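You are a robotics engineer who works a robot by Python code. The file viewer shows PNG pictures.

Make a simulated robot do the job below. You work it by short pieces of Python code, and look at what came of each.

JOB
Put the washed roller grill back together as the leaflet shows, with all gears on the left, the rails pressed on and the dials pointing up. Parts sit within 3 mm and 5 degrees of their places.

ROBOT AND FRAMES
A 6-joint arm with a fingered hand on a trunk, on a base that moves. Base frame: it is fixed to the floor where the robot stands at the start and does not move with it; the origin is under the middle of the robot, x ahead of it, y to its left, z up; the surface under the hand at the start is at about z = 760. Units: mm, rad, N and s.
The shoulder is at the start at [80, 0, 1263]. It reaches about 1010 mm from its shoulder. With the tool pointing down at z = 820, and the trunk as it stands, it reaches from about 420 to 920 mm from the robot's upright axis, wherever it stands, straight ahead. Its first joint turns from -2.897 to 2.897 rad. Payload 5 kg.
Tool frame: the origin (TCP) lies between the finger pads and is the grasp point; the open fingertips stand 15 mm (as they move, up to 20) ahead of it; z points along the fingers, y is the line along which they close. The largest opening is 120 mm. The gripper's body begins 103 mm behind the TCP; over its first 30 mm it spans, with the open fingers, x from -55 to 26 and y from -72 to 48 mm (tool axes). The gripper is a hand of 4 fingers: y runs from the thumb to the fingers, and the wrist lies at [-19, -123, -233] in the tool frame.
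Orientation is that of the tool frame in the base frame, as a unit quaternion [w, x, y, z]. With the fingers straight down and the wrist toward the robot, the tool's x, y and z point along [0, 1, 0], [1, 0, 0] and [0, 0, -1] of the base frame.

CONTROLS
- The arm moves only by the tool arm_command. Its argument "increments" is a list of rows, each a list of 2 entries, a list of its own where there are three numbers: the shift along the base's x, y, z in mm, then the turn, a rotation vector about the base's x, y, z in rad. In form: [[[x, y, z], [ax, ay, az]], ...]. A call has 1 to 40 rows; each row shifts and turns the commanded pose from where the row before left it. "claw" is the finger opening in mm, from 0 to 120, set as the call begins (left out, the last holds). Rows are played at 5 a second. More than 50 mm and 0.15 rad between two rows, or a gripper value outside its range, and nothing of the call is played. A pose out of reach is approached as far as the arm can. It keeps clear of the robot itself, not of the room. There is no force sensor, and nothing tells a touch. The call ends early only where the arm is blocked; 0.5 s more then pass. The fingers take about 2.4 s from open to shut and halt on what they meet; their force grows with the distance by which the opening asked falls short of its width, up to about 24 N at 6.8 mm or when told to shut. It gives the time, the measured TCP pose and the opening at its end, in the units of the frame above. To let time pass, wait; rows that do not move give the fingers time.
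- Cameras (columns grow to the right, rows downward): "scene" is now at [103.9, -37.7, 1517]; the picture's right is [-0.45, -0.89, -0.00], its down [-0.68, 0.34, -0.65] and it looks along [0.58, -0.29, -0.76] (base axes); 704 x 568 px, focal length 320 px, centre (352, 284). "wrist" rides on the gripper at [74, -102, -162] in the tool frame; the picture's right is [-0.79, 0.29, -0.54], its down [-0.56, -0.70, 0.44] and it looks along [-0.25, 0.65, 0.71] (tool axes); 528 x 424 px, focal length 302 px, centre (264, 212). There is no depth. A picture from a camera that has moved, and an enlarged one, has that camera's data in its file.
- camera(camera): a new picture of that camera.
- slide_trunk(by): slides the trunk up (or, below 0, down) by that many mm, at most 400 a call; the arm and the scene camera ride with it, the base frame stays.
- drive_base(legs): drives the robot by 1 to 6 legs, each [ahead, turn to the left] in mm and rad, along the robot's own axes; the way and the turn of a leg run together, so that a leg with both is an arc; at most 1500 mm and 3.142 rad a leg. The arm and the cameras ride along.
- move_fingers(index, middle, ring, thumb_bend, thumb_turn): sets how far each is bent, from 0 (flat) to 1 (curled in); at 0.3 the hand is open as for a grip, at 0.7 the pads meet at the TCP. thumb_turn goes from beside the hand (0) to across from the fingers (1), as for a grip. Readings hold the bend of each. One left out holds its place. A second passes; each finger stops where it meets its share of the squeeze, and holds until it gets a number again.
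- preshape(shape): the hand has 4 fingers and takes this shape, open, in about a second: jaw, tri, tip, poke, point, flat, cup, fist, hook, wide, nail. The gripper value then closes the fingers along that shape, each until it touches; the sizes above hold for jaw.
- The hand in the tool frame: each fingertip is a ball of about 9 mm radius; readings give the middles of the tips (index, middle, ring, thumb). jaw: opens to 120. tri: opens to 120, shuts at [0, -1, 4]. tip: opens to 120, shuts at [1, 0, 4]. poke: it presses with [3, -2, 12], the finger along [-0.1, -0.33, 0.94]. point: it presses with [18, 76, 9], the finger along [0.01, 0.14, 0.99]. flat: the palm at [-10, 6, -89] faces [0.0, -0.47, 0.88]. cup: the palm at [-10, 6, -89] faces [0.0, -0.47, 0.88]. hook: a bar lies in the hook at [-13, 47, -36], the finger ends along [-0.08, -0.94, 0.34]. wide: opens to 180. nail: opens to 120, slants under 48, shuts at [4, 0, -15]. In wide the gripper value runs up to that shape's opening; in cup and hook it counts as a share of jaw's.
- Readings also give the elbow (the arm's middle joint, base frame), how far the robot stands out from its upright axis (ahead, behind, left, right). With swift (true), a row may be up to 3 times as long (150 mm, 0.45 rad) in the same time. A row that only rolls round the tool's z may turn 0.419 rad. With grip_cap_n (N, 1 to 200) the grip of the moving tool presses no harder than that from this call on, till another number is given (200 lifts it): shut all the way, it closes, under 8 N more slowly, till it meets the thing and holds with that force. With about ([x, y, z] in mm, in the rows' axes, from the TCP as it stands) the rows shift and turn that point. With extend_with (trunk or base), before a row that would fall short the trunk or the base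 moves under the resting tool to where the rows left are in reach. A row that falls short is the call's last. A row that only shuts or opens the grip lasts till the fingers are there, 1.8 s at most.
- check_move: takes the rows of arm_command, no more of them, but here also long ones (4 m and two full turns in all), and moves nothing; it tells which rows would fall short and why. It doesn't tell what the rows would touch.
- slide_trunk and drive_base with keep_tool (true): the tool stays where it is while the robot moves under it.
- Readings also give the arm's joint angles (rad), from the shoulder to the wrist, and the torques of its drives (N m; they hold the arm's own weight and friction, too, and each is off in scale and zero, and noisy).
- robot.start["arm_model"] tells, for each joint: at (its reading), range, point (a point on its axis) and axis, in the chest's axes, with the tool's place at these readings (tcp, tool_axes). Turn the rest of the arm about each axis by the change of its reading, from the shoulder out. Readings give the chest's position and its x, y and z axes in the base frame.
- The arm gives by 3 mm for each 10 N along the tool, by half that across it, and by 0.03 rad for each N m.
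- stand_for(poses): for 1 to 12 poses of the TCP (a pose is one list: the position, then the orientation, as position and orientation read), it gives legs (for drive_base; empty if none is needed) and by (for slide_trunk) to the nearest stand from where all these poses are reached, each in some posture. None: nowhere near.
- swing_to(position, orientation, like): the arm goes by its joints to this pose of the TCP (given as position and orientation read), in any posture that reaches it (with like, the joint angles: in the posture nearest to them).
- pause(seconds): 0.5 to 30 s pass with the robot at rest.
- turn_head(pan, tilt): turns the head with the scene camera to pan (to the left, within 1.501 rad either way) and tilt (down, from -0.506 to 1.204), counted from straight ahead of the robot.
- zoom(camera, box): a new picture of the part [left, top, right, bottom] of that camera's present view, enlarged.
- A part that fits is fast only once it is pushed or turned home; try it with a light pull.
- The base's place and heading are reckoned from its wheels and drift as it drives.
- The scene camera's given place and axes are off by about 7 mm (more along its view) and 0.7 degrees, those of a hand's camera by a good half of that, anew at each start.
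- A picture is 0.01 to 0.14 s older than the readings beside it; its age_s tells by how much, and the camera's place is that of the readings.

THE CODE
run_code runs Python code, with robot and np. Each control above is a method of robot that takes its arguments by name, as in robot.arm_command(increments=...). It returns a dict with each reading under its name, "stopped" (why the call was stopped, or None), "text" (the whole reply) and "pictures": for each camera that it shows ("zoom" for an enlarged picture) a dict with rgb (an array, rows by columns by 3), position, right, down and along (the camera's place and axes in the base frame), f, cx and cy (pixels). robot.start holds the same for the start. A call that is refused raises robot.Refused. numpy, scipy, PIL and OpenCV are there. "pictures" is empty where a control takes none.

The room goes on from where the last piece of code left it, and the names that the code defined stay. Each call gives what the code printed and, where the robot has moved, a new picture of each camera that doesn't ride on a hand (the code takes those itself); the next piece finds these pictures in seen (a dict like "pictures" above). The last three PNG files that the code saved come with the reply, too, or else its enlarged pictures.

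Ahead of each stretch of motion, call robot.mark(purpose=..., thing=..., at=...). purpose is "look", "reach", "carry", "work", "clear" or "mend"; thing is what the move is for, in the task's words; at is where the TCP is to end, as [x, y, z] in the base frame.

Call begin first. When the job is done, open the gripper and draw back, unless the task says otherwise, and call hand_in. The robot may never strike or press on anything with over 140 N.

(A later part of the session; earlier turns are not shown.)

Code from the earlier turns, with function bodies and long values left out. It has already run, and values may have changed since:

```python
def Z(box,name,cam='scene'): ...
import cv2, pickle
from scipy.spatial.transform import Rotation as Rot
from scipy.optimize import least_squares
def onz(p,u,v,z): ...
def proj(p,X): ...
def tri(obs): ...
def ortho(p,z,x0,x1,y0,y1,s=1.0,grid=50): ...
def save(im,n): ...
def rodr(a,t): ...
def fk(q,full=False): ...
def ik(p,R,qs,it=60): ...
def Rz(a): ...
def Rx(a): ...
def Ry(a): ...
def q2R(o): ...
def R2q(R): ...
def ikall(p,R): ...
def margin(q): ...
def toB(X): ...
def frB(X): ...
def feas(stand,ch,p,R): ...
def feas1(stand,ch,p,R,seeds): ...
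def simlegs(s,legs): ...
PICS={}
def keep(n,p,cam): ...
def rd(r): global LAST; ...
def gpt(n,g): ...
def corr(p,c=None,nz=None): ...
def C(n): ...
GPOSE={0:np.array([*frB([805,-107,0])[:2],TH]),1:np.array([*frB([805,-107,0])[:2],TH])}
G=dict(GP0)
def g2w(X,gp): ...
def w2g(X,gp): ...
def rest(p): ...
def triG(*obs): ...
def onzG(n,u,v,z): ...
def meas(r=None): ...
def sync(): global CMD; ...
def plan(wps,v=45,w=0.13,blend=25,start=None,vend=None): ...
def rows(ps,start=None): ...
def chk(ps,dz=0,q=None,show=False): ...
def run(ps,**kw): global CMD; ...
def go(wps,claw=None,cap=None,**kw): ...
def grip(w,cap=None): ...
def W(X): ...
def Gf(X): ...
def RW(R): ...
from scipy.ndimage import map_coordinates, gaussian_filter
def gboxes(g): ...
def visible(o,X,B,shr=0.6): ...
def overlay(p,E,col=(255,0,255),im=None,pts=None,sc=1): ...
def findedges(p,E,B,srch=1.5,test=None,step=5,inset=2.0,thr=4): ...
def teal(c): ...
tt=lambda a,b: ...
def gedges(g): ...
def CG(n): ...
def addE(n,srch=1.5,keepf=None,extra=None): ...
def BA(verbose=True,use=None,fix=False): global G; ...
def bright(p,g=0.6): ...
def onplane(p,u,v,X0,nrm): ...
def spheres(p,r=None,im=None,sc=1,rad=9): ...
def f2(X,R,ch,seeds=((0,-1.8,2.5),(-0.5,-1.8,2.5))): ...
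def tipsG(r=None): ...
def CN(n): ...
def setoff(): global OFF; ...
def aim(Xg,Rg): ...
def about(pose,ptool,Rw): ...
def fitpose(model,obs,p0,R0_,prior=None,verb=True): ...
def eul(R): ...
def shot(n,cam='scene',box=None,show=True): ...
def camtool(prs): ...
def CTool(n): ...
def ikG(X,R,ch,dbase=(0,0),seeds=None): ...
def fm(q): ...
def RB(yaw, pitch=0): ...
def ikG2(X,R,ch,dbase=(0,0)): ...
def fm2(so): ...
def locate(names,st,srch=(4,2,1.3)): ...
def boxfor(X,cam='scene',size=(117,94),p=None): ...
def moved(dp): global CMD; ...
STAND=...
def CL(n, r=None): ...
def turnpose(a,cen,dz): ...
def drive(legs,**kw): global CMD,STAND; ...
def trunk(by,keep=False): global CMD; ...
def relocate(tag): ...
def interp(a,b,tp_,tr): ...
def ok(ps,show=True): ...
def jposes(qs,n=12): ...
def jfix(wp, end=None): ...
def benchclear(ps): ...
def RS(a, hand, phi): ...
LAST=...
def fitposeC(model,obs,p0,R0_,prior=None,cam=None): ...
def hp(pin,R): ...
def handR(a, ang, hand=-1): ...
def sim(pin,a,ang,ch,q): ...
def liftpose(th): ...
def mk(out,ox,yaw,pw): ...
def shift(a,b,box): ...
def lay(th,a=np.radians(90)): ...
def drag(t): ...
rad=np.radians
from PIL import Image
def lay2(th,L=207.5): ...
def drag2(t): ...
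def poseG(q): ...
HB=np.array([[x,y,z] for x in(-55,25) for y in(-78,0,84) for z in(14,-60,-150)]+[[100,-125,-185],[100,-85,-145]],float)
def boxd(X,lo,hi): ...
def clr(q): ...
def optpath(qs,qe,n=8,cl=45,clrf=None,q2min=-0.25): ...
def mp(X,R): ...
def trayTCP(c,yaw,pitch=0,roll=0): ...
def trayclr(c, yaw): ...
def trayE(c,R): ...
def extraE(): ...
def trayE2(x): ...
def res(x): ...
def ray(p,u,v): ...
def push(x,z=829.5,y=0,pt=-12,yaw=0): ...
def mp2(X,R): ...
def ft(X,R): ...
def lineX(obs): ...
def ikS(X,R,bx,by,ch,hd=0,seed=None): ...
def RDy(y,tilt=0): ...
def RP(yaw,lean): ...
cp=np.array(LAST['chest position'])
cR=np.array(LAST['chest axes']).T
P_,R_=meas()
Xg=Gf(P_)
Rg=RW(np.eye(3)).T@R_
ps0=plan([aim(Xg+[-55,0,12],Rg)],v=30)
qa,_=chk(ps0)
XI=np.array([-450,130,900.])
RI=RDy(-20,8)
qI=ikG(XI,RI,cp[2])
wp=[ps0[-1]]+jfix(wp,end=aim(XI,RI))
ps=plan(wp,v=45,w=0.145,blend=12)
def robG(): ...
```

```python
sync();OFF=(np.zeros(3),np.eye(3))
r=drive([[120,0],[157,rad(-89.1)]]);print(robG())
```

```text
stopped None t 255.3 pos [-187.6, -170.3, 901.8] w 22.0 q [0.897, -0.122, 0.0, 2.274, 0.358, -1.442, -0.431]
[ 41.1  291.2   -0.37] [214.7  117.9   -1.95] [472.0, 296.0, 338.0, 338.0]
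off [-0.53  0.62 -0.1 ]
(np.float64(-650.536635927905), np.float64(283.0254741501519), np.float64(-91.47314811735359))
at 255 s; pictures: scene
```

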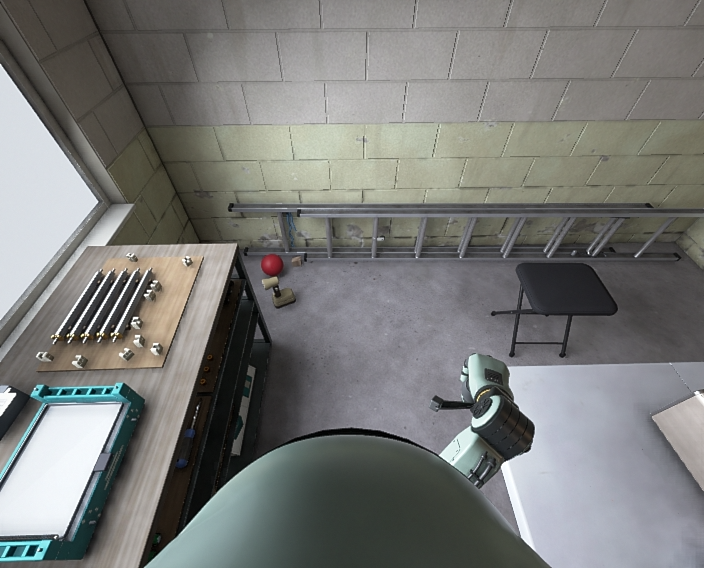

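```python
shot('s65','scene',show=False)
for z in(700,740,780): print(z,onzG('s65',503,470,z),onzG('s65',530,565,z),onzG('s65',512,366,z))
print(onzG('s65',512,357,0),onzG('s65',492,314,0),onzG('s65',238,243,763),onzG('s65',140,565,763))
c=CG('s65');im=overlay(c,gedges(G));Image.fromarray(im).save('ov.png')
```

```text
700 [-1039.44    11.31   700.  ] [-1039.56   193.47   700.  ] [-1159.98  -273.25   700.  ]
740 [-1022.77    18.42   740.  ] [-1022.88   192.75   740.  ] [-1138.14  -253.92   740.  ]
780 [-1006.1     25.53   780.  ] [-1006.21   192.03   780.  ] [-1116.29  -234.58   780.  ]
[-1560.84  -665.72     0.  ] [-1536.98  -959.44     0.  ] [-210.05 -788.82  763.  ] [-219.6   180.54  763.  ]
at 255 s; pictures: ov.png
```

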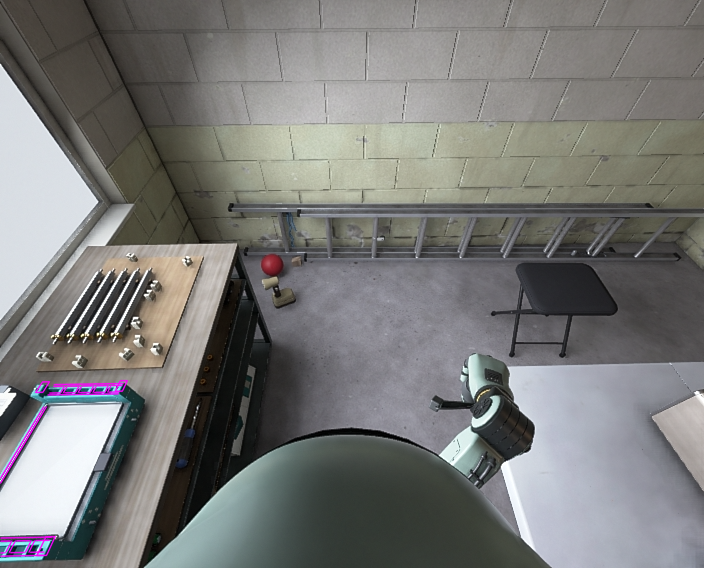

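```python
r=drive([[100,rad(3.2)],[560,0],[45,rad(88.8)]]);print(robG())
relocate('g66');print(robG())
shot('z66','scene',box=[270,170,560,404]);
```

```text
stopped None t 263.9 pos [328.9, -943.1, 901.4] w 22.0 q [0.895, -0.12, 0.0, 2.272, 0.356, -1.442, -0.431]
[214.7  117.9   -1.95] [  22.   -553.8    -0.34] [473.0, 296.0, 338.0, 338.0]
off [ 1.78  0.23 -0.5 ]
(np.float64(-599.4921285631932), np.float64(-413.90252662747065), np.float64(0.887648457735114))
grill [ 725.21 -379.61] -19.36 n 230 med 0.14
(np.float64(-605.6672733503863), np.float64(-397.49973084142516), np.float64(0.05593974182354517))
at 264 s; pictures: scene, z66.png
```

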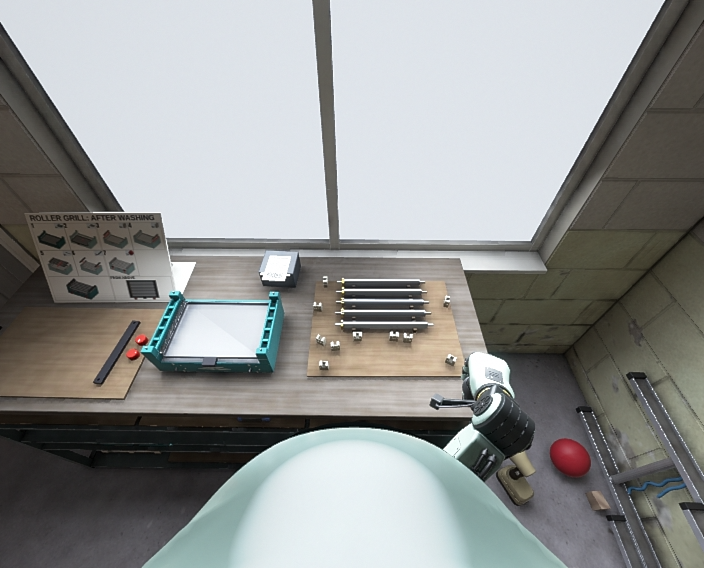

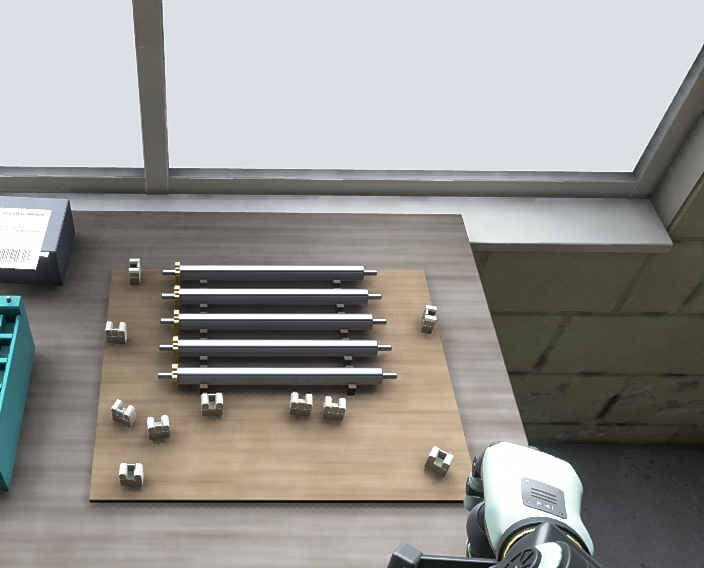

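```python
ims=[overlay(CG(n),np.r_[gedges(G),extraE()]) for n in('g66L','g66R')];Image.fromarray(np.hstack(ims)).save('ov.png')
px=[(134,271),(116,332),(123,413),(158,427),(131,474),(212,404),(301,403),(334,408),(429,318),(438,461)]
BLK=[onzG('z66',u,v,787) for u,v in px];ims=[]
for i,X in enumerate(BLK):
    p=shot('b66_%d'%i,'scene',box=boxfor(X,size=(26,21)),show=False);im=cv2.resize(p['rgb'][:,68:636],(320,320),interpolation=cv2.INTER_AREA);cv2.putText(im,str(i),(5,25),0,.8,(255,0,0),2);ims.append(im);print(i,np.round(X))
Image.fromarray(np.vstack([np.hstack(ims[:5]),np.hstack(ims[5:])])).save('blk.png')
```

```text
0 [ 234. -291.  787.]
1 [ 125. -275.  787.]
2 [   0. -294.  787.]
3 [ -19. -338.  787.]
4 [ -81. -309.  787.]
5 [  15. -404.  787.]
6 [  18. -516.  787.]
7 [  11. -557.  787.]
8 [ 155. -700.  787.]
9 [ -60. -673.  787.]
at 264 s; pictures: ov.png, blk.png
```

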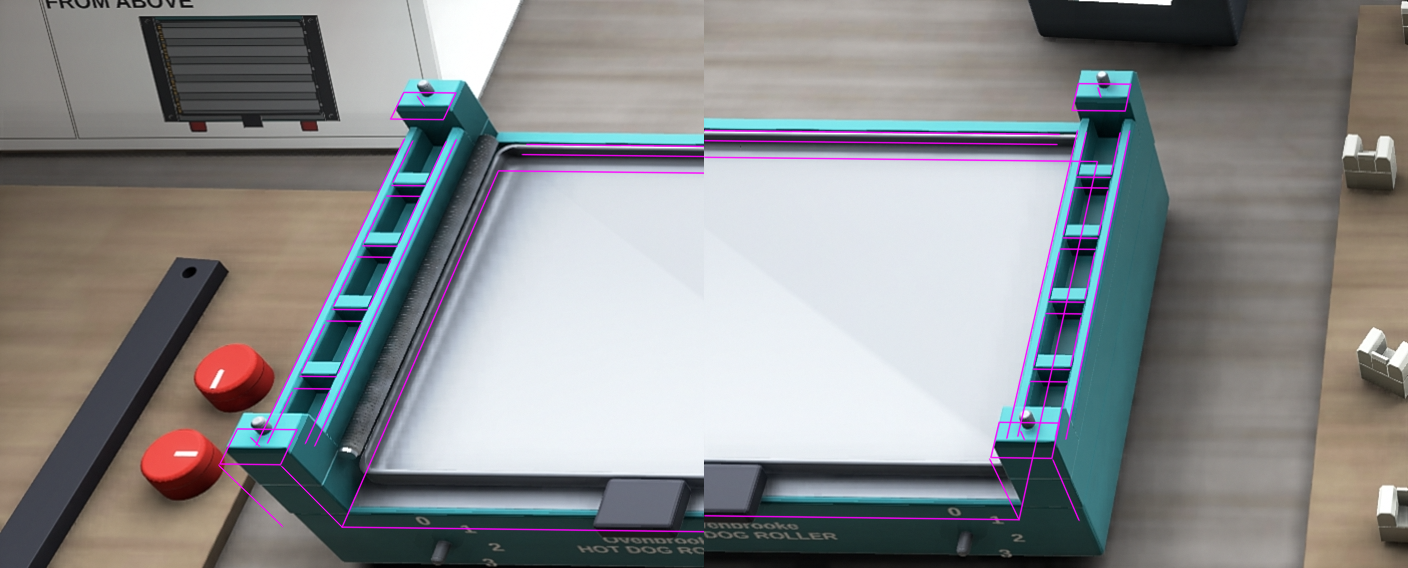

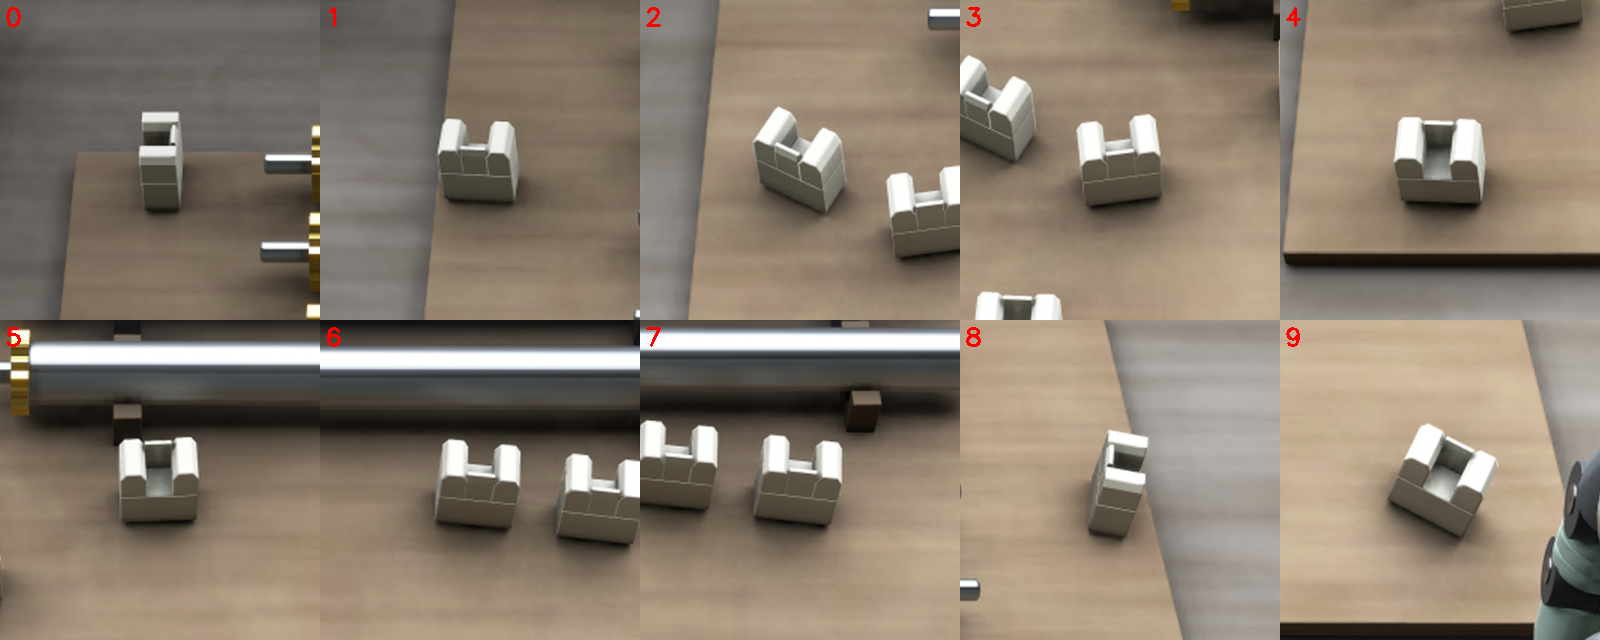

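```python
def pinfit(obs):
    def res(x): return np.concatenate([proj(CN(n),g2w(np.array([sx*94.77,sy*150.33,886.5]),x))-[u+.5,v+.5] for n,sx,sy,u,v in obs])
    r=least_squares(res,GPOSE[STAND],x_scale=[1,1,.005]);GPOSE[STAND]=r.x;print(r.x,np.round(r.fun,1))
pinfit([('g66L',1,1,425,85),('g66L',-1,1,260,420),('g66R',1,-1,399,76),('g66R',-1,-1,322,415)])
locate(['g66L','g66R'],STAND,(2,1.3,1.0));print(robG())
ims=[overlay(CG(n),np.r_[gedges(G),extraE()]) for n in('g66L','g66R')];Image.fromarray(np.hstack(ims)).save('ov.png')
ims=[PICS['b66_%d'%i]['rgb'][84:484,152:552] for i in(4,1,0,9)];Image.fromarray(np.hstack(ims)).save('blk.png')
for u,v in[(158,376),(397,376),(160,348),(392,348),(160,321),(387,321),(162,296),(382,296),(163,272),(377,272)]: print(np.round(onzG('z66',u,v,790)),end=' ')
```

```text
[ 732.44 -382.99   -0.34] [ 0.3 -1.1  0.6  1.1 -0.7 -0.3 -0.3  0.3]
grill [ 732.64 -382.19] -19.39 n 343 med 0.17
(np.float64(-613.3911213554946), np.float64(-397.75972766774294), np.float64(0.07661292965630435))
[  46. -335.  790.] [  50. -642.  790.] [  90. -335.  790.] [  94. -642.  790.] [ 134. -333.  790.] [ 139. -641.  790.] [ 178. -334.  790.] [ 182. -641.  790.] [ 223. -333.  790.] [ 227. -640.  790.]
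at 264 s; pictures: ov.png, blk.png
```

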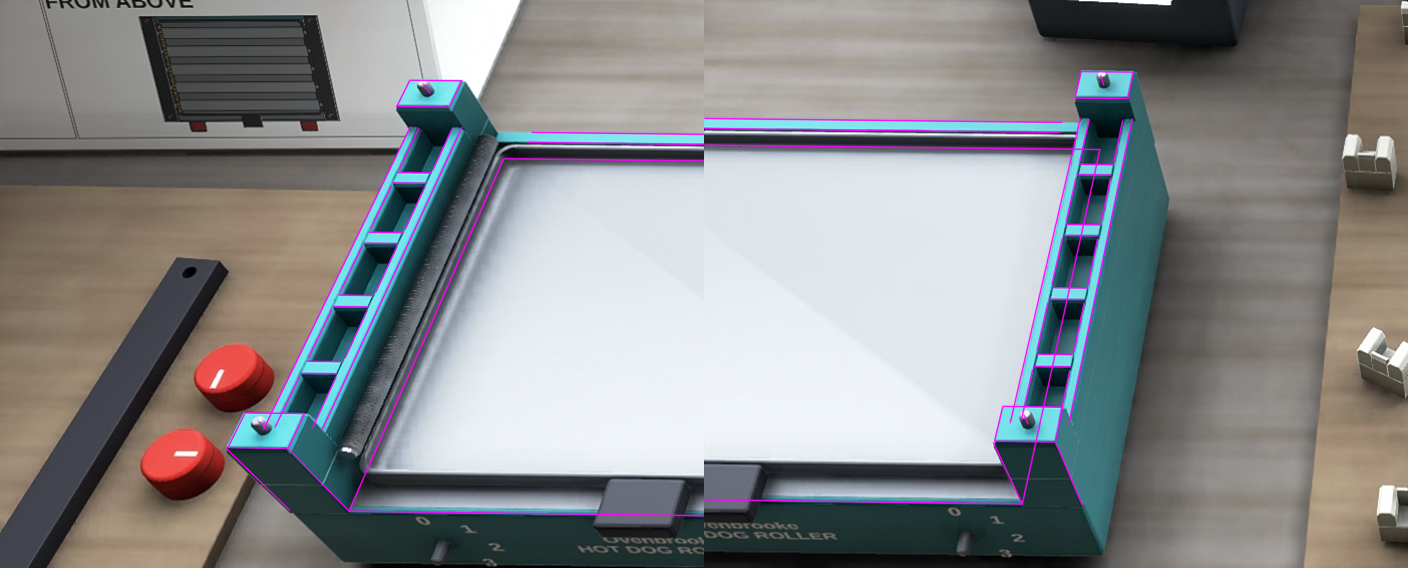

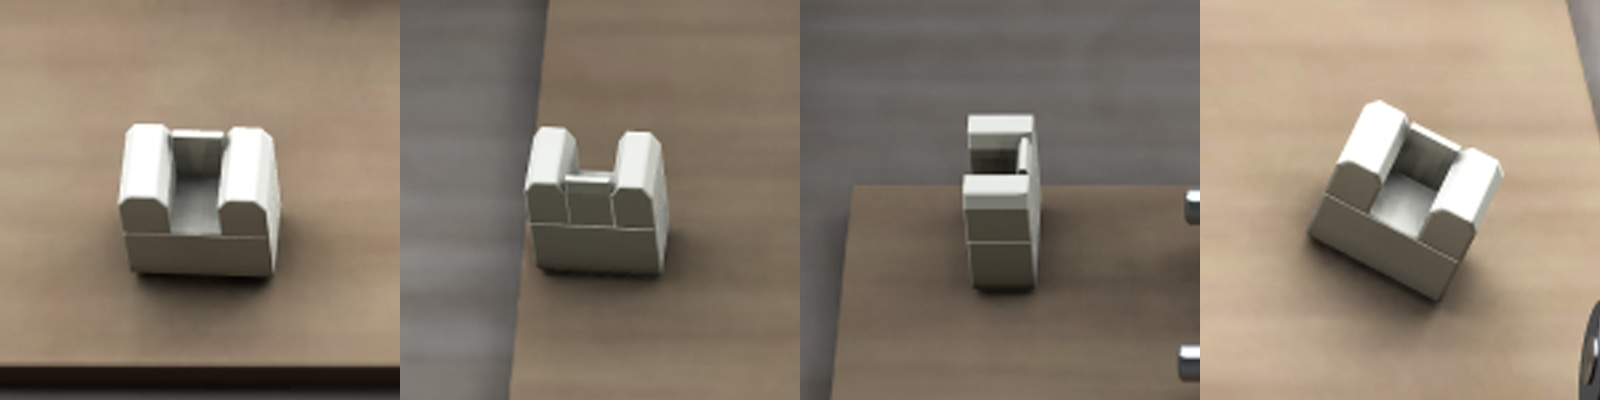

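```python
def BM(d):
    w,t,h,hb,s,c=d
    M={}
    for sx,a in((-1,'m'),(1,'p')):
        for sy,b in((-1,'o'),(1,'c')):
            M['bot'+a+b]=(sx*(w-.3),sy*(t-.3),0.2);M['seam'+a+b]=(sx*w,sy*t,hb);M['slot'+a+b]=(sx*s,sy*t,hb)
            M['to'+a+b]=(sx*(w-c),sy*t,h);M['ti'+a+b]=(sx*(s+c),sy*t,h);M['so'+a+b]=(sx*w,sy*t,h-c);M['si'+a+b]=(sx*s,sy*t,h-c)
    return {k:np.array(v,float) for k,v in M.items()}
# open side = -y. Block seen from its open side: picture-left is -x ('m'); from its closed side picture-left is +x ('p')
O={4:({'botmo':(131,273),'botpo':(272,277),'seammo':(124,233),'seampo':(269,237),'slotmo':(171,234),'slotpo':(219,235),'tomo':(129,197),'timo':(160,197),'tipo':(228,199),'topo':(259,199),'tomc':(134,125),'timc':(163,125),'tipc':(235,127),'topc':(264,127),'somo':(120,205),'sopo':(268,208)},-90),
1:({'botpc':(138,267),'botmc':(261,271),'seampc':(131,224),'seammc':(257,229),'topc':(134,183),'tipc':(158,184),'timc':(222,187),'tomc':(248,188),'topo':(140,127),'tipo':(165,128),'timo':(227,131),'tomo':(251,132)},90),
0:({'botpo':(174,287),'botpc':(235,288),'seampo':(168,242),'seampc':(231,242),'topo':(164,193),'topc':(229,193),'tipo':(164,176),'tipc':(229,176),'tomo':(168,116),'tomc':(232,116),'timo':(168,131),'timc':(232,131)},180),
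9:({'botmo':(109,234),'botpo':(240,301),'seammo':(125,194),'seampo':(259,261),'tomo':(144,161),'timo':(172,175),'tipo':(238,208),'topo':(265,223),'tomc':(178,100),'timc':(205,113),'tipc':(270,147),'topc':(297,161)},-120)}
ZMAT=770.
def res(x):
    M=BM(x[:6]);o=[]
    for j,(i,(d,y0)) in enumerate(O.items()):
        px_,py_,yw=x[6+3*j:9+3*j];X=np.array([M[k] for k in d])@Rz(rad(yw)).T+[px_,py_,ZMAT]
        o.append((proj(CG('b66_%d'%i),X)-np.array(list(d.values()))-[152.5,84.5]).ravel())
    return np.concatenate(o)
x0=np.r_[13,7.5,30,14,4.5,2,np.concatenate([[BLK[i][0]-8,BLK[i][1],O[i][1]] for i in O])]
r_=least_squares(res,x0);print(r_.x[:6],np.std(r_.fun));print(r_.x[6:].reshape(-1,3));BD=r_.x[:6].copy()
```

```text
[12.98  7.07 29.69 15.98  4.52  1.7 ] 1.5038997691280043
[[ -88.55 -309.48  -90.64]
 [ 118.41 -274.21   88.55]
 [ 228.22 -291.8   181.31]
 [ -66.32 -674.15 -121.54]]
at 264 s; pictures: none, as the robot has not moved
```

```python
BD=np.array([13,7.05,29.8,16,4.5,1.8])
def blockE(d=None):
    w,t,h,hb,s,c=BD if d is None else d;E=[]
    for sy in(1,-1):
        E.append(((-w,sy*t,0),(w,sy*t,0)))
        for sx in(1,-1):
            E.append(((sx*w,sy*t,0),(sx*w,sy*t,h-c)));E.append(((sx*(s+c)-sx*1.2,sy*t,h),(sx*(w-c)+sx*1.2,sy*t,h)))
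    for sx in(1,-1):
        E.append(((sx*w,-t,0),(sx*w,t,0)));E.append(((sx*w,-t,h-c),(sx*w,t,h-c)));E.append(((sx*(w-c),-t,h),(sx*(w-c),t,h)));E.append(((sx*s,-t,hb),(sx*s,-t,h-c)))
    return np.array(E,float)
def camIn(c,p,R):
    q=dict(c);q['position']=(c['position']-p)@R
    for k in('right','down','along'): q[k]=c[k]@R
    return q
def vis2(o,X,B):
    okk=np.ones(len(X),bool);D=o-X
    for lo,hi in B:
        with np.errstate(divide='ignore',invalid='ignore'):
            t1=(np.array(lo)-X)/D;t2=(np.array(hi)-X)/D
        tn=np.nanmax(np.minimum(t1,t2),1);tf=np.nanmin(np.maximum(t1,t2),1);okk&=~((tn<tf)&(tf>1e-6)&(tn<1))
    return okk
def blockB():
    w,t,h,hb,s,c=BD;e=.15
    return [((-w+e,-t+e,e),(w-e,t-e,hb)),((-w+e,-t+e,e),(-s-e,t-e,h-c-e)),((s+e,-t+e,e),(w-e,t-e,h-c-e)),((-w+c+e,-t+e,e),(-s-c-e,t-e,h-e)),((s+c+e,-t+e,e),(w-c-e,t-e,h-e)),((-w+e,t-2,e),(w-e,t-e,h-c-e))]
def edgepts(q,E,B,srch,mask=None,step=1.5,inset=1.5,thr=5,test=None):
    if '_sm' not in q['_c']: q['_c']['_sm']=gaussian_filter(q['rgb'].astype(float),(0.8,0.8,0))
    img=q['_c']['_sm'];H,Wd=img.shape[:2];out=[]
    for A,Bb in E:
        L=np.linalg.norm(Bb-A)
        if L<2*inset+.3: continue
        n=max(2,int((L-2*inset)/step)+1);ts=np.linspace(inset/L,1-inset/L,n);X=A+ts[:,None]*(Bb-A)
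        dep=(X-q['position'])@q['along'];okk=vis2(q['position'],X,B)&(dep>20)
        for x,dp in zip(X[okk],dep[okk]):
            u=proj(q,x);tg=proj(q,x+(Bb-A)/L)-u;tl=np.linalg.norm(tg);tg/=tl;nr=np.array([-tg[1],tg[0]]);k=max(2.5,srch*q['f']/dp)
            if not(3<u[0]<Wd-4 and 3<u[1]<H-4):continue
            if mask is not None and mask[int(u[1]),int(u[0])]:continue
            s=np.arange(-k-1,k+1.01,0.5);a=np.linspace(-1,1,5)*min(4,tl*.8)
            Pp=u+s[:,None,None]*nr+a[None,:,None]*tg-0.5
            pr=np.stack([map_coordinates(img[...,c],[Pp[...,1],Pp[...,0]],order=1,mode='nearest').mean(1) for c in range(3)],-1)
            gm=np.linalg.norm(pr[2:]-pr[:-2],axis=1);sc=gm*np.exp(-.5*(s[1:-1]/k/1.2)**2);j=sc.argmax()
            if j==0 or j==len(gm)-1 or gm[j]<thr:continue
            den=gm[j-1]-2*gm[j]+gm[j+1];dj=np.clip(0.5*(gm[j-1]-gm[j+1])/den,-1,1) if den<0 else 0;m=u+(s[j+1]+dj*.5)*nr
            out.append(np.r_[x,m,nr,dp/q['f']])
    return np.array(out).reshape(-1,8)
def track(cams,E,B,p,R,prior,srch=(3,1.6,.9,.6),masks=None,step=1.5,quiet=False,wt=.5):
    p0,R0_=np.array(p,float),R;x=np.zeros(6)
    for c in cams: c.setdefault('_c',{})
    pose=lambda x:(p0+x[:3],Rot.from_rotvec(x[3:]).as_matrix()@R0_)
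    for s in srch:
        Ms=[edgepts(camIn(c,*pose(x)),E,B,s,None if masks is None else masks[i],step) for i,c in enumerate(cams)]
        def res(x):
            pp,RR=pose(x);o=[]
            for c,m in zip(cams,Ms):
                e=((proj(c,m[:,:3]@RR.T+pp)-m[:,3:5])*m[:,5:7]).sum(1)*m[:,7];f=s/3;o.append(np.sign(e)*np.sqrt(np.log1p((e/f)**2))*wt*f/.2)
            return np.concatenate(o+[x/prior])
        r=least_squares(res,x,x_scale=[1,1,1,.03,.03,.03]);x=r.x
    pp,RR=pose(x);es=[((proj(c,m[:,:3]@RR.T+pp)-m[:,3:5])*m[:,5:7]).sum(1)*m[:,7] for c,m in zip(cams,Ms)]
    if not quiet: print('  track',np.round(pp,1),np.round(eul(RR),1),'n',[len(e) for e in es],'med',[round(float(np.median(abs(e))),2) for e in es if len(e)],'sd',np.round(np.sqrt(np.diag(np.linalg.inv(r.jac.T@r.jac)))*[1,1,1,57,57,57],1))
    return pp,RR
def drawB(c,p,R,im=None,E=None,B=None,col=(255,0,255)):
    im=c['rgb'].copy() if im is None else im;q=camIn(c,p,R);E=blockE() if E is None else E;B=blockB() if B is None else B
    for A,Bb in E:
        X=A+np.linspace(0,1,max(3,int(np.linalg.norm(Bb-A)/1.2)))[:,None]*(Bb-A);X=X[vis2(q['position'],X,B)&((X-q['position'])@q['along']>20)]
        for u in proj(q,X):
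            if abs(u).max()<3000: cv2.circle(im,tuple(((u-.5)*16).astype(int)),14,col,-1,cv2.LINE_AA,4)
    return im
Y0=[181,88.5,60,98,-90.6,-88,85,85,-10,-121.5];BP={};ims=[]
for i in range(10):
    c=CG('b66_%d'%i);X=onzG('z66',*px[i],786.5);X[2]=ZMAT
    BP[i]=track([c],blockE(),blockB(),X,Rz(rad(Y0[i])),np.array([5,5,.01,1e-4,1e-4,.2]))
    ims.append(drawB(c,*BP[i])[134:434,202:502])
Image.fromarray(np.vstack([np.hstack(ims[:5]),np.hstack(ims[5:])])).save('blk.png')
```

```text
  track [ 228.3 -291.6  770. ] [  -0.     0.  -179.3] n [117] med [0.12] sd [0.1 0.1 0.  0.  0.  0.3]
  track [ 118.5 -274.   770. ] [-0.  -0.  87.2] n [117] med [0.16] sd [0.1 0.1 0.  0.  0.  0.5]
  track [  -6.2 -293.8  770. ] [-0.  -0.  63.4] n [119] med [0.16] sd [0.1 0.1 0.  0.  0.  0.4]
  track [ -25.3 -338.   770. ] [-0.   0.  99.1] n [133] med [0.11] sd [0.1 0.1 0.  0.  0.  0.4]
  track [ -88.4 -309.3  770. ] [  0.    0.  -91.4] n [130] med [0.09] sd [0.1 0.1 0.  0.  0.  0.4]
  track [   8.2 -403.7  770. ] [  0.   -0.  -86.8] n [130] med [0.11] sd [0.1 0.1 0.  0.  0.  0.4]
  track [   9.9 -515.4  770. ] [-0.   0.  84.5] n [127] med [0.11] sd [0.1 0.1 0.  0.  0.  0.5]
  track [   4.6 -556.4  770. ] [-0.   0.  83.2] n [120] med [0.14] sd [0.1 0.1 0.  0.  0.  0.5]
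  track [ 147.5 -700.1  770. ] [ -0.   -0.  -13.7] n [106] med [0.11] sd [0.1 0.1 0.  0.  0.  0.3]
  track [ -66.1 -674.5  770. ] [   0.    -0.  -121.3] n [131] med [0.09] sd [0.1 0.1 0.  0.  0.  0.4]
at 264 s; pictures: blk.png
```

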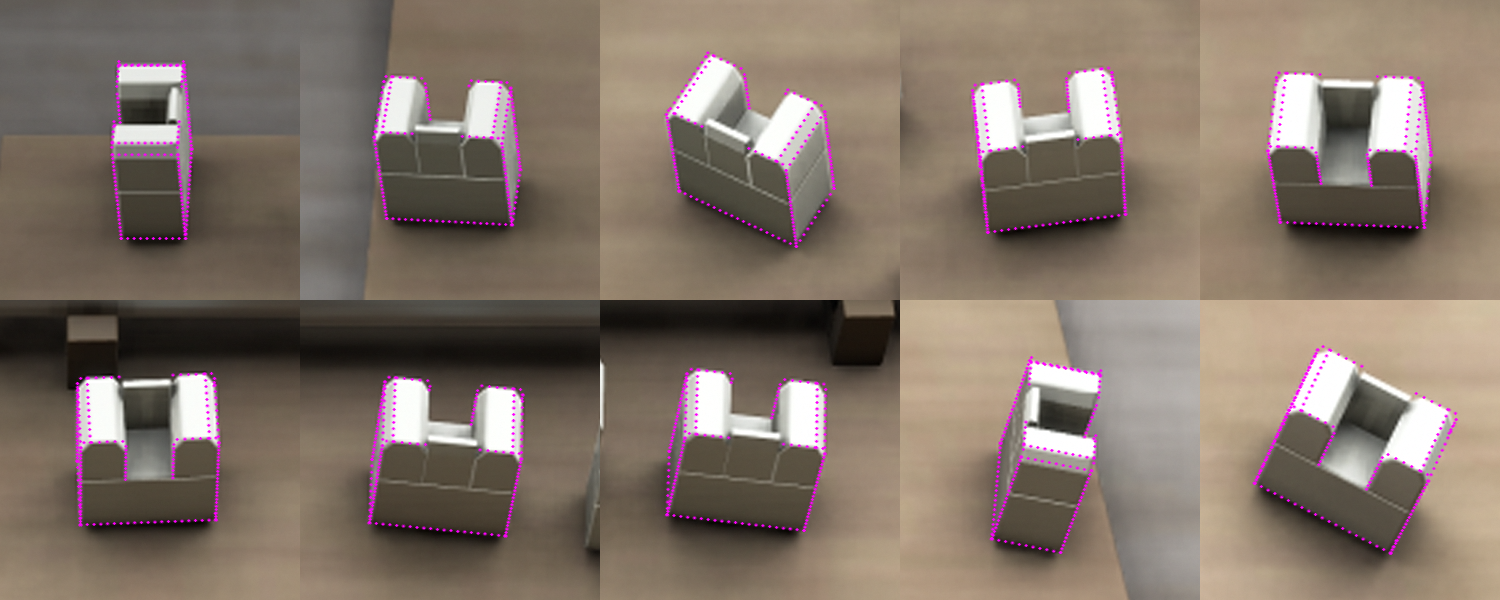

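```python
def upd():
    global cp,cR;cp=np.array(LAST['chest position']);cR=np.array(LAST['chest axes']).T
def here():
    P_,R_=meas();return Gf(P_),RW(np.eye(3)).T@R_
upd();setoff()
PT0=np.array([1,0,4.])
def pp(X,R,pt=None): return aim(np.array(X,float)-R@(PT0 if pt is None else pt),R)
pB,RBk=BP[1];Rh=RP(eul(RBk)[2],20);pin=pB+[0,0,23]
robot.mark(purpose='reach',thing='bearing block (left wall)',at=W(pin).tolist())
r=robot.preshape(shape='tip');rd(r);print(r['fingertips'])
ps=plan([pp(pin+[-40,-50,75],Rh),pp(pin+[0,0,34],Rh)],v=48,w=0.145,blend=25)
print(min(Gf(p)[2] for p,R in ps))
if ok(ps):
    r=run(ps,claw=44.)
    shot('w67','wrist');shot('w67a','wrist',box=[130,210,310,355]);shot('z67','scene',box=boxfor(pin+[0,0,10],size=(50,40)));print(tipsG())
```

```text
stopped None t 264.8 pos [328.9, -943.2, 901.5] w 111.4 q [0.895, -0.12, 0.0, 2.272, 0.356, -1.442, -0.431]
[[1.5, 63.7, 4.9], [-12.3, -4.5, -51.0], [-33.2, -8.3, -66.2], [-0.2, -67.6, 3.0]]
831.6007356731383
rows 17 bad [] min margin 0.29 max step 0.14 elbow z 961 q end [ 0.    0.53  0.    1.21  0.64 -1.4  -1.64]
every row is in reach
stopped None t 269.4 pos [753.1, -683.8, 831.4] w 41.8 q [0.009, 0.538, 0.0, 1.197, 0.641, -1.396, -1.642]
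  err [ 1.78 -3.79 -0.2 ] [0.3 0.3 0.2] tips [[0.7, 31.7, 5.5], [-11.1, -4.7, -55.0], [-32.9, -7.8, -65.5], [0.2, -31.6, 3.7]]
[[ 122.21 -246.12  826.02]
 [ 110.85 -282.05  886.88]
 [ 127.58 -286.    904.19]
 [ 118.91 -309.34  827.83]]
at 269 s; pictures: scene, w67.png, w67a.png, z67.png
```

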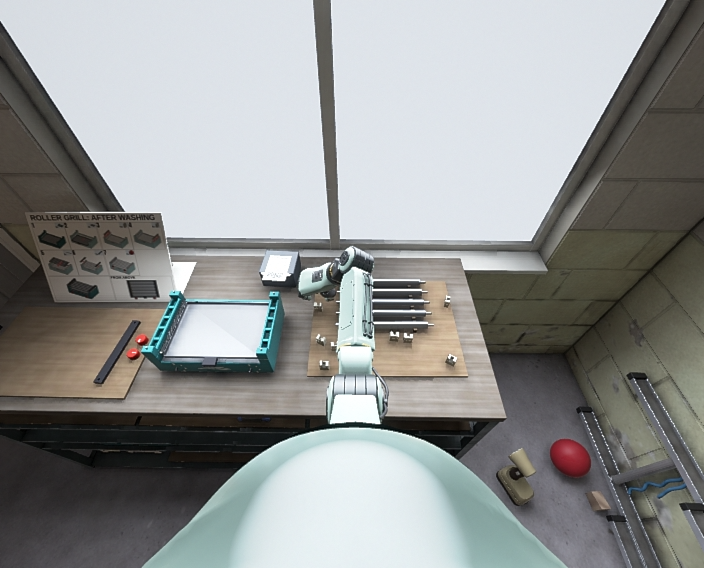

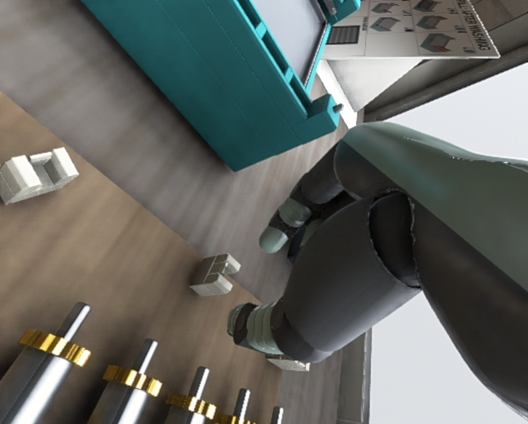

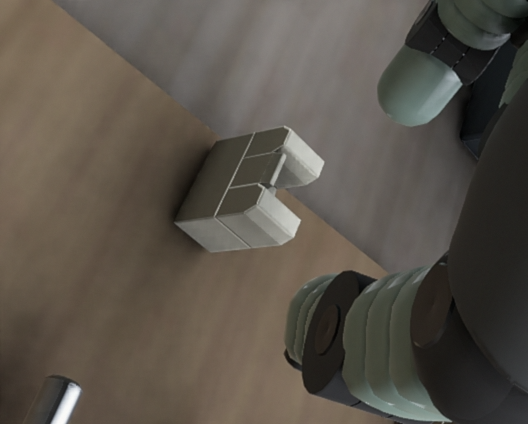

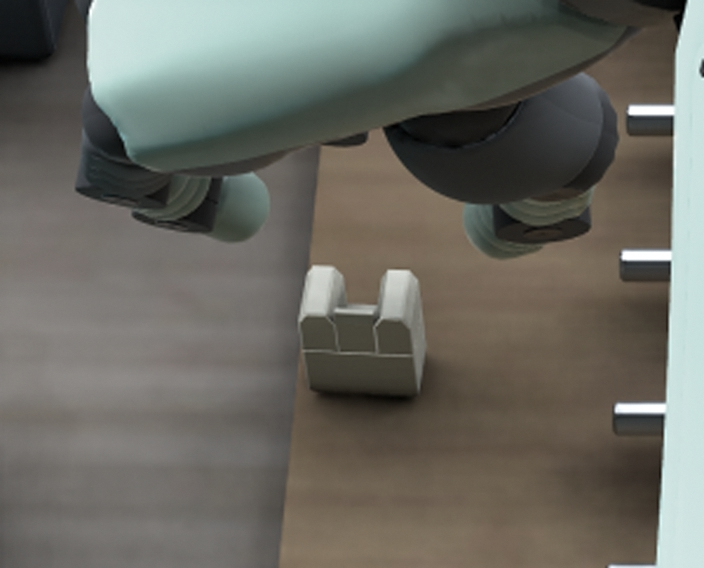

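```python
c=CL('w67a')
pw,Rw=track([c],blockE(),blockB(),pB,RBk,np.array([4,4,4,.01,.01,.03]),srch=(5,3,1.6,.9,.6))
im=drawB(c,pw,Rw);im=spheres(CN('w67a'),im=im) if 0 else im
Image.fromarray(np.hstack([im,spheres(CN('z67'))[:424,:]])).save('ov.png');print(pB)
```

```text
track [ 117.7 -273.1  770.1] [-0.3 -0.4 87.3] n [126] med [0.09] sd [0.4 0.3 0.6 0.3 0.4 0.4]
[ 118.51 -273.95  770.  ]
at 269 s; pictures: ov.png
```

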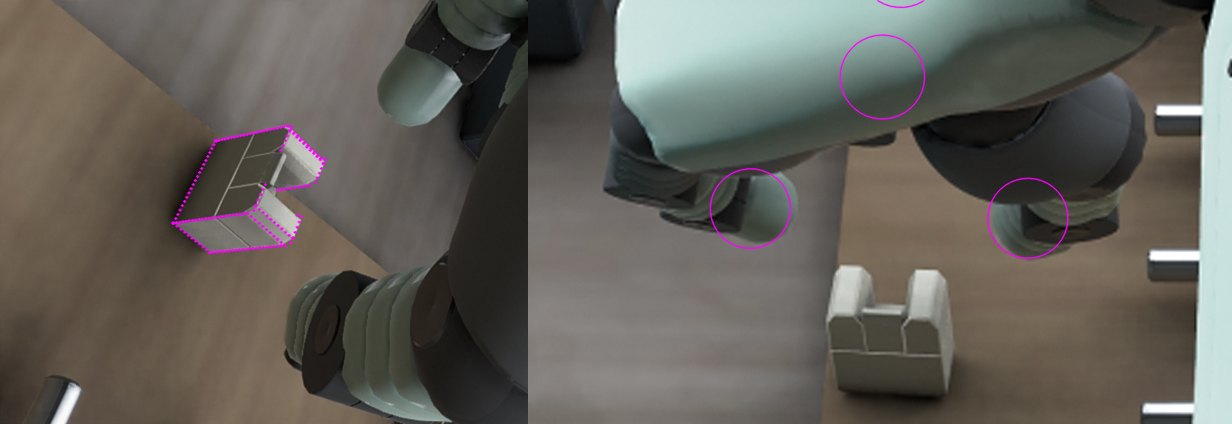

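```python
setoff();PT0=np.array([0.5,0,4.6]);pin=np.r_[(pw*.7+pB*.3)[:2],pw[2]+22.5]
r=go([pp(pin,Rh)],v=14)
print(tipsG()[[0,3]])
r=grip(0,cap=10);print(tipsG()[[0,3]])
shot('w68a','wrist',box=[170,210,330,338]);shot('z68','scene',box=boxfor(pin+[0,0,0],size=(50,40)));
```

```text
rows 5 bad [] min margin 0.62 max step 0.03 elbow z 1036 q end [-0.01  0.52  0.    1.13  0.65 -1.32 -1.69]
stopped None t 270.7 pos [749.5, -676.2, 795.6] w 41.8 q [-0.002, 0.522, 0.0, 1.121, 0.651, -1.314, -1.691]
  err [-0.87 -1.23 -1.68] [ 1.4 -1.3 -2.9] tips [[0.7, 31.7, 5.5], [-11.1, -4.7, -55.0], [-32.9, -7.8, -65.5], [0.2, -31.6, 3.7]]
[[ 116.36 -240.15  790.24]
 [ 112.94 -303.36  792.01]]
stopped None t 272.0 pos [749.4, -676.3, 795.8] w 22.0 q [-0.002, 0.522, 0.0, 1.122, 0.651, -1.314, -1.691]
  err [-0.97 -1.33 -1.48] [ 1.4 -1.3 -2.9] tips [[2.0, 18.4, 5.7], [-10.7, -3.6, -58.1], [-33.5, -7.2, -67.9], [0.0, -21.7, 3.1]]
[[ 114.46 -253.5   789.79]
 [ 113.37 -293.6   792.85]]
at 272 s; pictures: scene, w68a.png, z68.png
```

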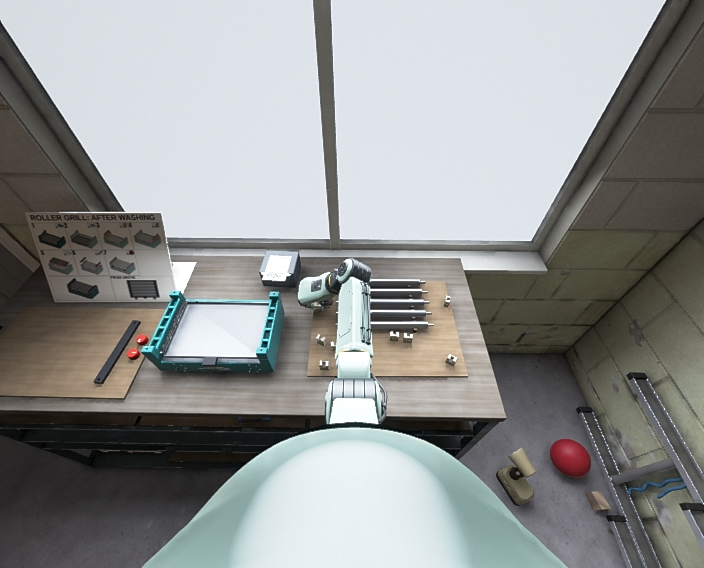

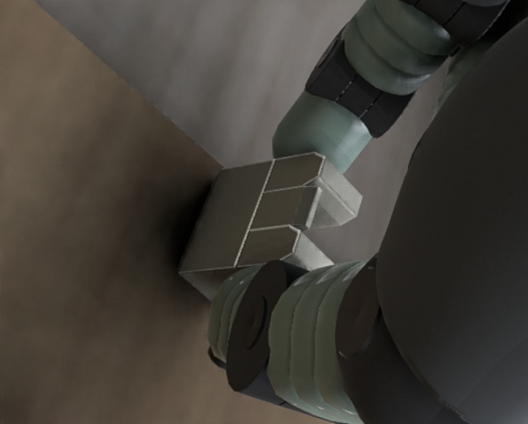

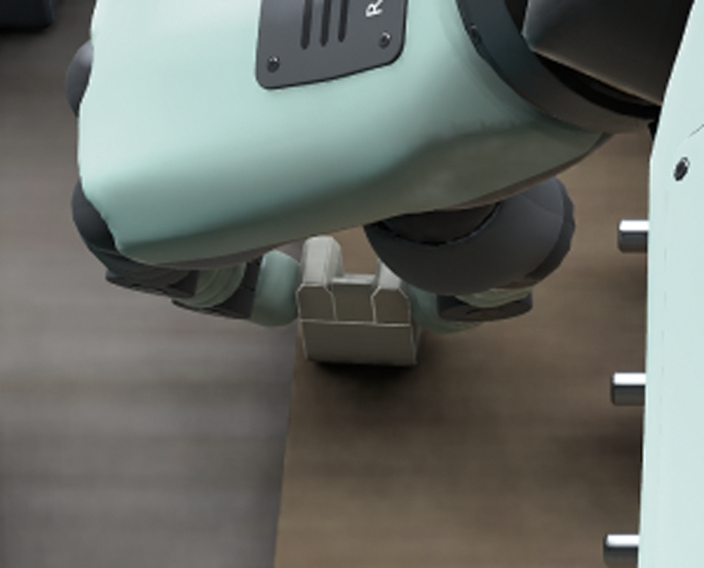

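```python
ct=CTool('w68a');u0=proj(ct,np.array(LAST['fingertips'][3]));print(u0)
TH=(np.array([(200,370),(204,297),(234,260),(285,252),(330,260),(378,249),(528,200),(700,200),(700,600),(225,600)])-u0)/ct['f']
def hmask(n):
    ct=CTool(n);u0=proj(ct,np.array(PICS[n]['last']['fingertips'][3]));m=np.zeros(ct['rgb'].shape[:2],np.uint8)
    cv2.fillPoly(m,[np.round(u0+TH*ct['f']).astype(np.int32)],1)
    pal=np.array([(275,330),(283,270),(300,230),(335,195),(335,140),(365,118),(528,150),(528,424),(400,424)],float);f0=302.
    cv2.fillPoly(m,[np.round((pal-[264,212])/f0*ct['f']+[ct['cx'],ct['cy']]).astype(np.int32)],1);return m>0
def inhand(n,p0,R0_,prior=(3,3,3,.1,.1,.1),srch=(4,2.5,1.5,.9,.6)):
    ct=CTool(n);p,R=track([ct],blockE(),blockB(),p0,R0_,np.array(prior),srch=srch,masks=[hmask(n)],quiet=True);im=drawB(ct,p,R);return (p,R),im
Xg,Rg=here();BT,im=inhand('w68a',Rg.T@(pw-Xg),Rg.T@Rw);print(Xg+Rg@BT[0],eul(Rg@BT[1]),BT[0],BT[1].T@(np.array(LAST['fingertips'])[[0,3]]-BT[0]).T)
im[hmask('w68a')]//=2;Image.fromarray(im).save('ov.png')
```

```text
[264.64 316.25]
[ 116.44 -272.78  770.1 ] [-1.04  0.02 87.47] [ 5.95 -0.79 25.19] [[ 19.17 -20.94]
 [  2.47   1.73]
 [ 19.74  22.79]]
at 272 s; pictures: ov.png
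```

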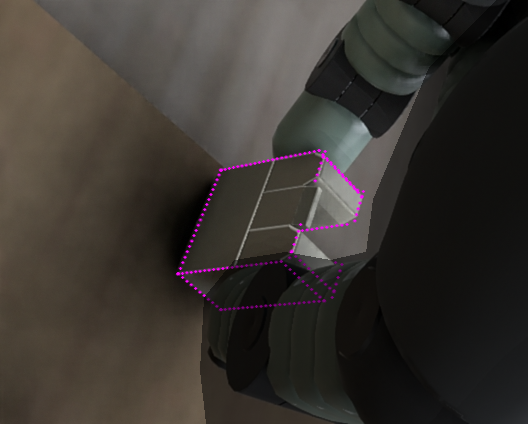

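```python
def blkTCP(X,yaw,BT_=None):
    BT_=BT if BT_ is None else BT_;R=Rz(rad(yaw))@BT_[1].T;return np.array(X,float)-R@BT_[0],R
PITCH=G['pitch'];YW=G['a']
def zeroff(): 
    global OFF;OFF=(np.array([0.3,0.3,0.7]),np.eye(3))
zeroff();Xg,Rg=here();b0=Xg+Rg@BT[0];y0=eul(Rg@BT[1])[2]
T=np.array([0,YW,874.])
wp=[aim(Xg+[0,0,45],Rg),aim(*blkTCP([b0[0]-25,b0[1]+35,895],y0-12)),aim(*blkTCP([60,-130,915],y0-35)),aim(*blkTCP([5,120,910],3)),aim(*blkTCP(T+[0,0,22],0)),aim(*blkTCP(T,0))]
ps=plan(wp,v=42,w=0.14,blend=16)
print(np.round([Gf(p+R@BT[0]) for p,R in ps]).astype(int).tolist())
robot.mark(purpose='carry',thing='bearing block (left wall, middle pocket)',at=ps[-1][0].tolist())
if ok(ps):
    r=run(ps);shot('w69','wrist');shot('w69a','wrist',box=[130,190,330,350]);shot('z69','scene',box=boxfor(T,size=(50,40)));
```

```text
[[117, -272, 788], [114, -271, 820], [103, -255, 856], [92, -239, 891], [81, -204, 901], [71, -167, 907], [60, -131, 914], [51, -92, 914], [43, -53, 913], [34, -14, 912], [26, 25, 911], [17, 64, 910], [8, 104, 910], [2, 136, 902], [0, 150, 885], [0, 150, 873]]
rows 16 bad [13, 14, 15] min margin 0.10 max step 0.68 elbow z 1014 q end [-0.97  1.19  0.    0.14 -0.73 -1.26  1.07]
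would fall short: row 15, 16 (row 15: the arm is stretched; short by 21.0 mm and 0.017 rad; the last pose is in reach with the trunk moved by -100.0 mm; with extend_with the robot looks for a place from which the rows are in reach)
at 272 s; pictures: scene
```

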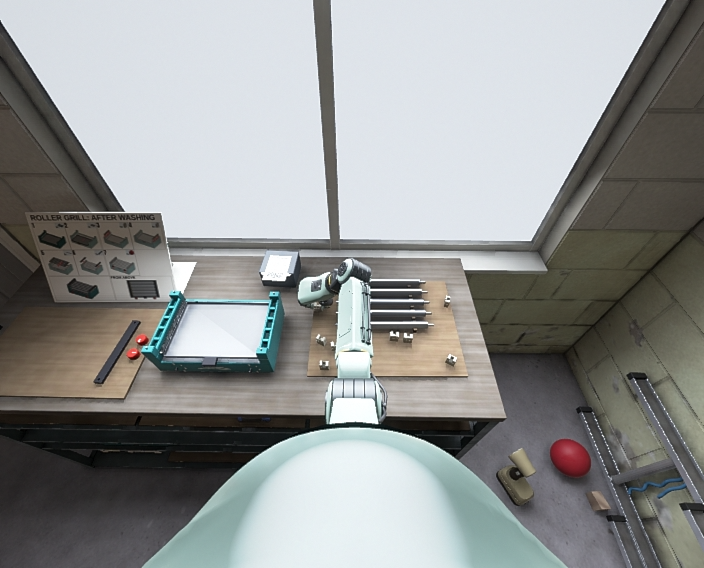

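```python
bx,by,_=robG()
tests={'L0':blkTCP([0,YW,855],0),'L-36':blkTCP([-36,YW,855],0),'L72':((72,150,872),RP(90,20)),'L-72':((-72,150,872),RP(90,20)),'R-72':((-72,-150,872),RP(90,25)),'Rup':((-72,-150,915),RP(90,25)),'R0up':((0,-150,915),RP(90,15)),'b0':((228,-292,797),RP(90,30)),'b8':((147,-700,797),RP(76,35)),'b4up':((-88,-309,880),RP(0,15)),'b9up':((-66,-674,850),RP(-31,20)),'r5':((225,-487,790),RDy(0,20)),'rp':((-72,0,875),RDy(0,30)),'rp0':((0,0,920),RDy(0,20))}
for ch in(1300,1280,1260,1240):
    print(ch,' '.join('%s:%s'%(k,(lambda q:'--' if q is None else '%.2f'%margin(q))(ikS(X,R,bx,by,ch))) for k,(X,R) in tests.items()))
```

```text
1300 L0:-- L-36:0.50 L72:0.76 L-72:0.68 R-72:0.37 Rup:0.26 R0up:0.21 b0:0.72 b8:0.65 b4up:0.23 b9up:0.45 r5:1.15 rp:0.73 rp0:0.61
1280 L0:-- L-36:0.45 L72:0.81 L-72:0.63 R-72:0.32 Rup:0.21 R0up:0.17 b0:0.78 b8:0.62 b4up:0.18 b9up:0.40 r5:1.21 rp:0.69 rp0:0.57
1260 L0:0.24 L-36:0.41 L72:0.83 L-72:0.58 R-72:0.27 Rup:0.16 R0up:0.13 b0:0.74 b8:0.58 b4up:0.12 b9up:0.35 r5:1.17 rp:0.66 rp0:0.53
1240 L0:0.39 L-36:0.37 L72:0.78 L-72:0.54 R-72:0.22 Rup:0.11 R0up:0.09 b0:0.69 b8:0.54 b4up:0.06 b9up:0.30 r5:1.12 rp:0.63 rp0:0.49
at 272 s; pictures: none, as the robot has not moved
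```

```python
T=np.array([-PITCH,YW,875.])
wp=[aim(Xg+[0,0,45],Rg),aim(*blkTCP([b0[0]-25,b0[1]+35,900],y0-12)),aim(*blkTCP([50,-120,930],y0-35)),aim(*blkTCP(T+[0,0,68],0))]
ps=plan(wp,v=45,w=0.14,blend=20)
robot.mark(purpose='carry',thing='bearing block (left wall, second pocket)',at=aim(*blkTCP(T,0))[0].tolist())
if ok(ps):
    r=run(ps);r=trunk(-68);upd()
    shot('w69','wrist');shot('w69a','wrist',box=[130,190,330,350]);shot('z69','scene',box=boxfor(T,size=(50,40)));
```

```text
rows 15 bad [] min margin 0.42 max step 0.22 elbow z 1015 q end [-1.01  1.05  0.    0.62 -0.71 -1.56  0.89]
every row is in reach
stopped None t 275.7 pos [748.5, -227.1, 964.4] w 20.7 q [-1.012, 1.037, 0.0, 0.639, -0.707, -1.56, 0.88]
  err [-1.44 -0.52 -3.65] [ 2.2 -0.2  2.1] tips [[2.0, 18.4, 5.7], [-10.7, -2.9, -68.9], [-32.7, -4.2, -77.6], [0.2, -21.3, 2.3]]
stopped None t 277.1 pos [748.7, -227.1, 898.2] w 21.4 q [-1.012, 1.037, 0.0, 0.637, -0.707, -1.559, 0.88]
off [-1.24 -0.52 -1.85] [23.2, -553.4, 1301.9]
at 277 s; pictures: scene, w69.png, w69a.png, z69.png
```

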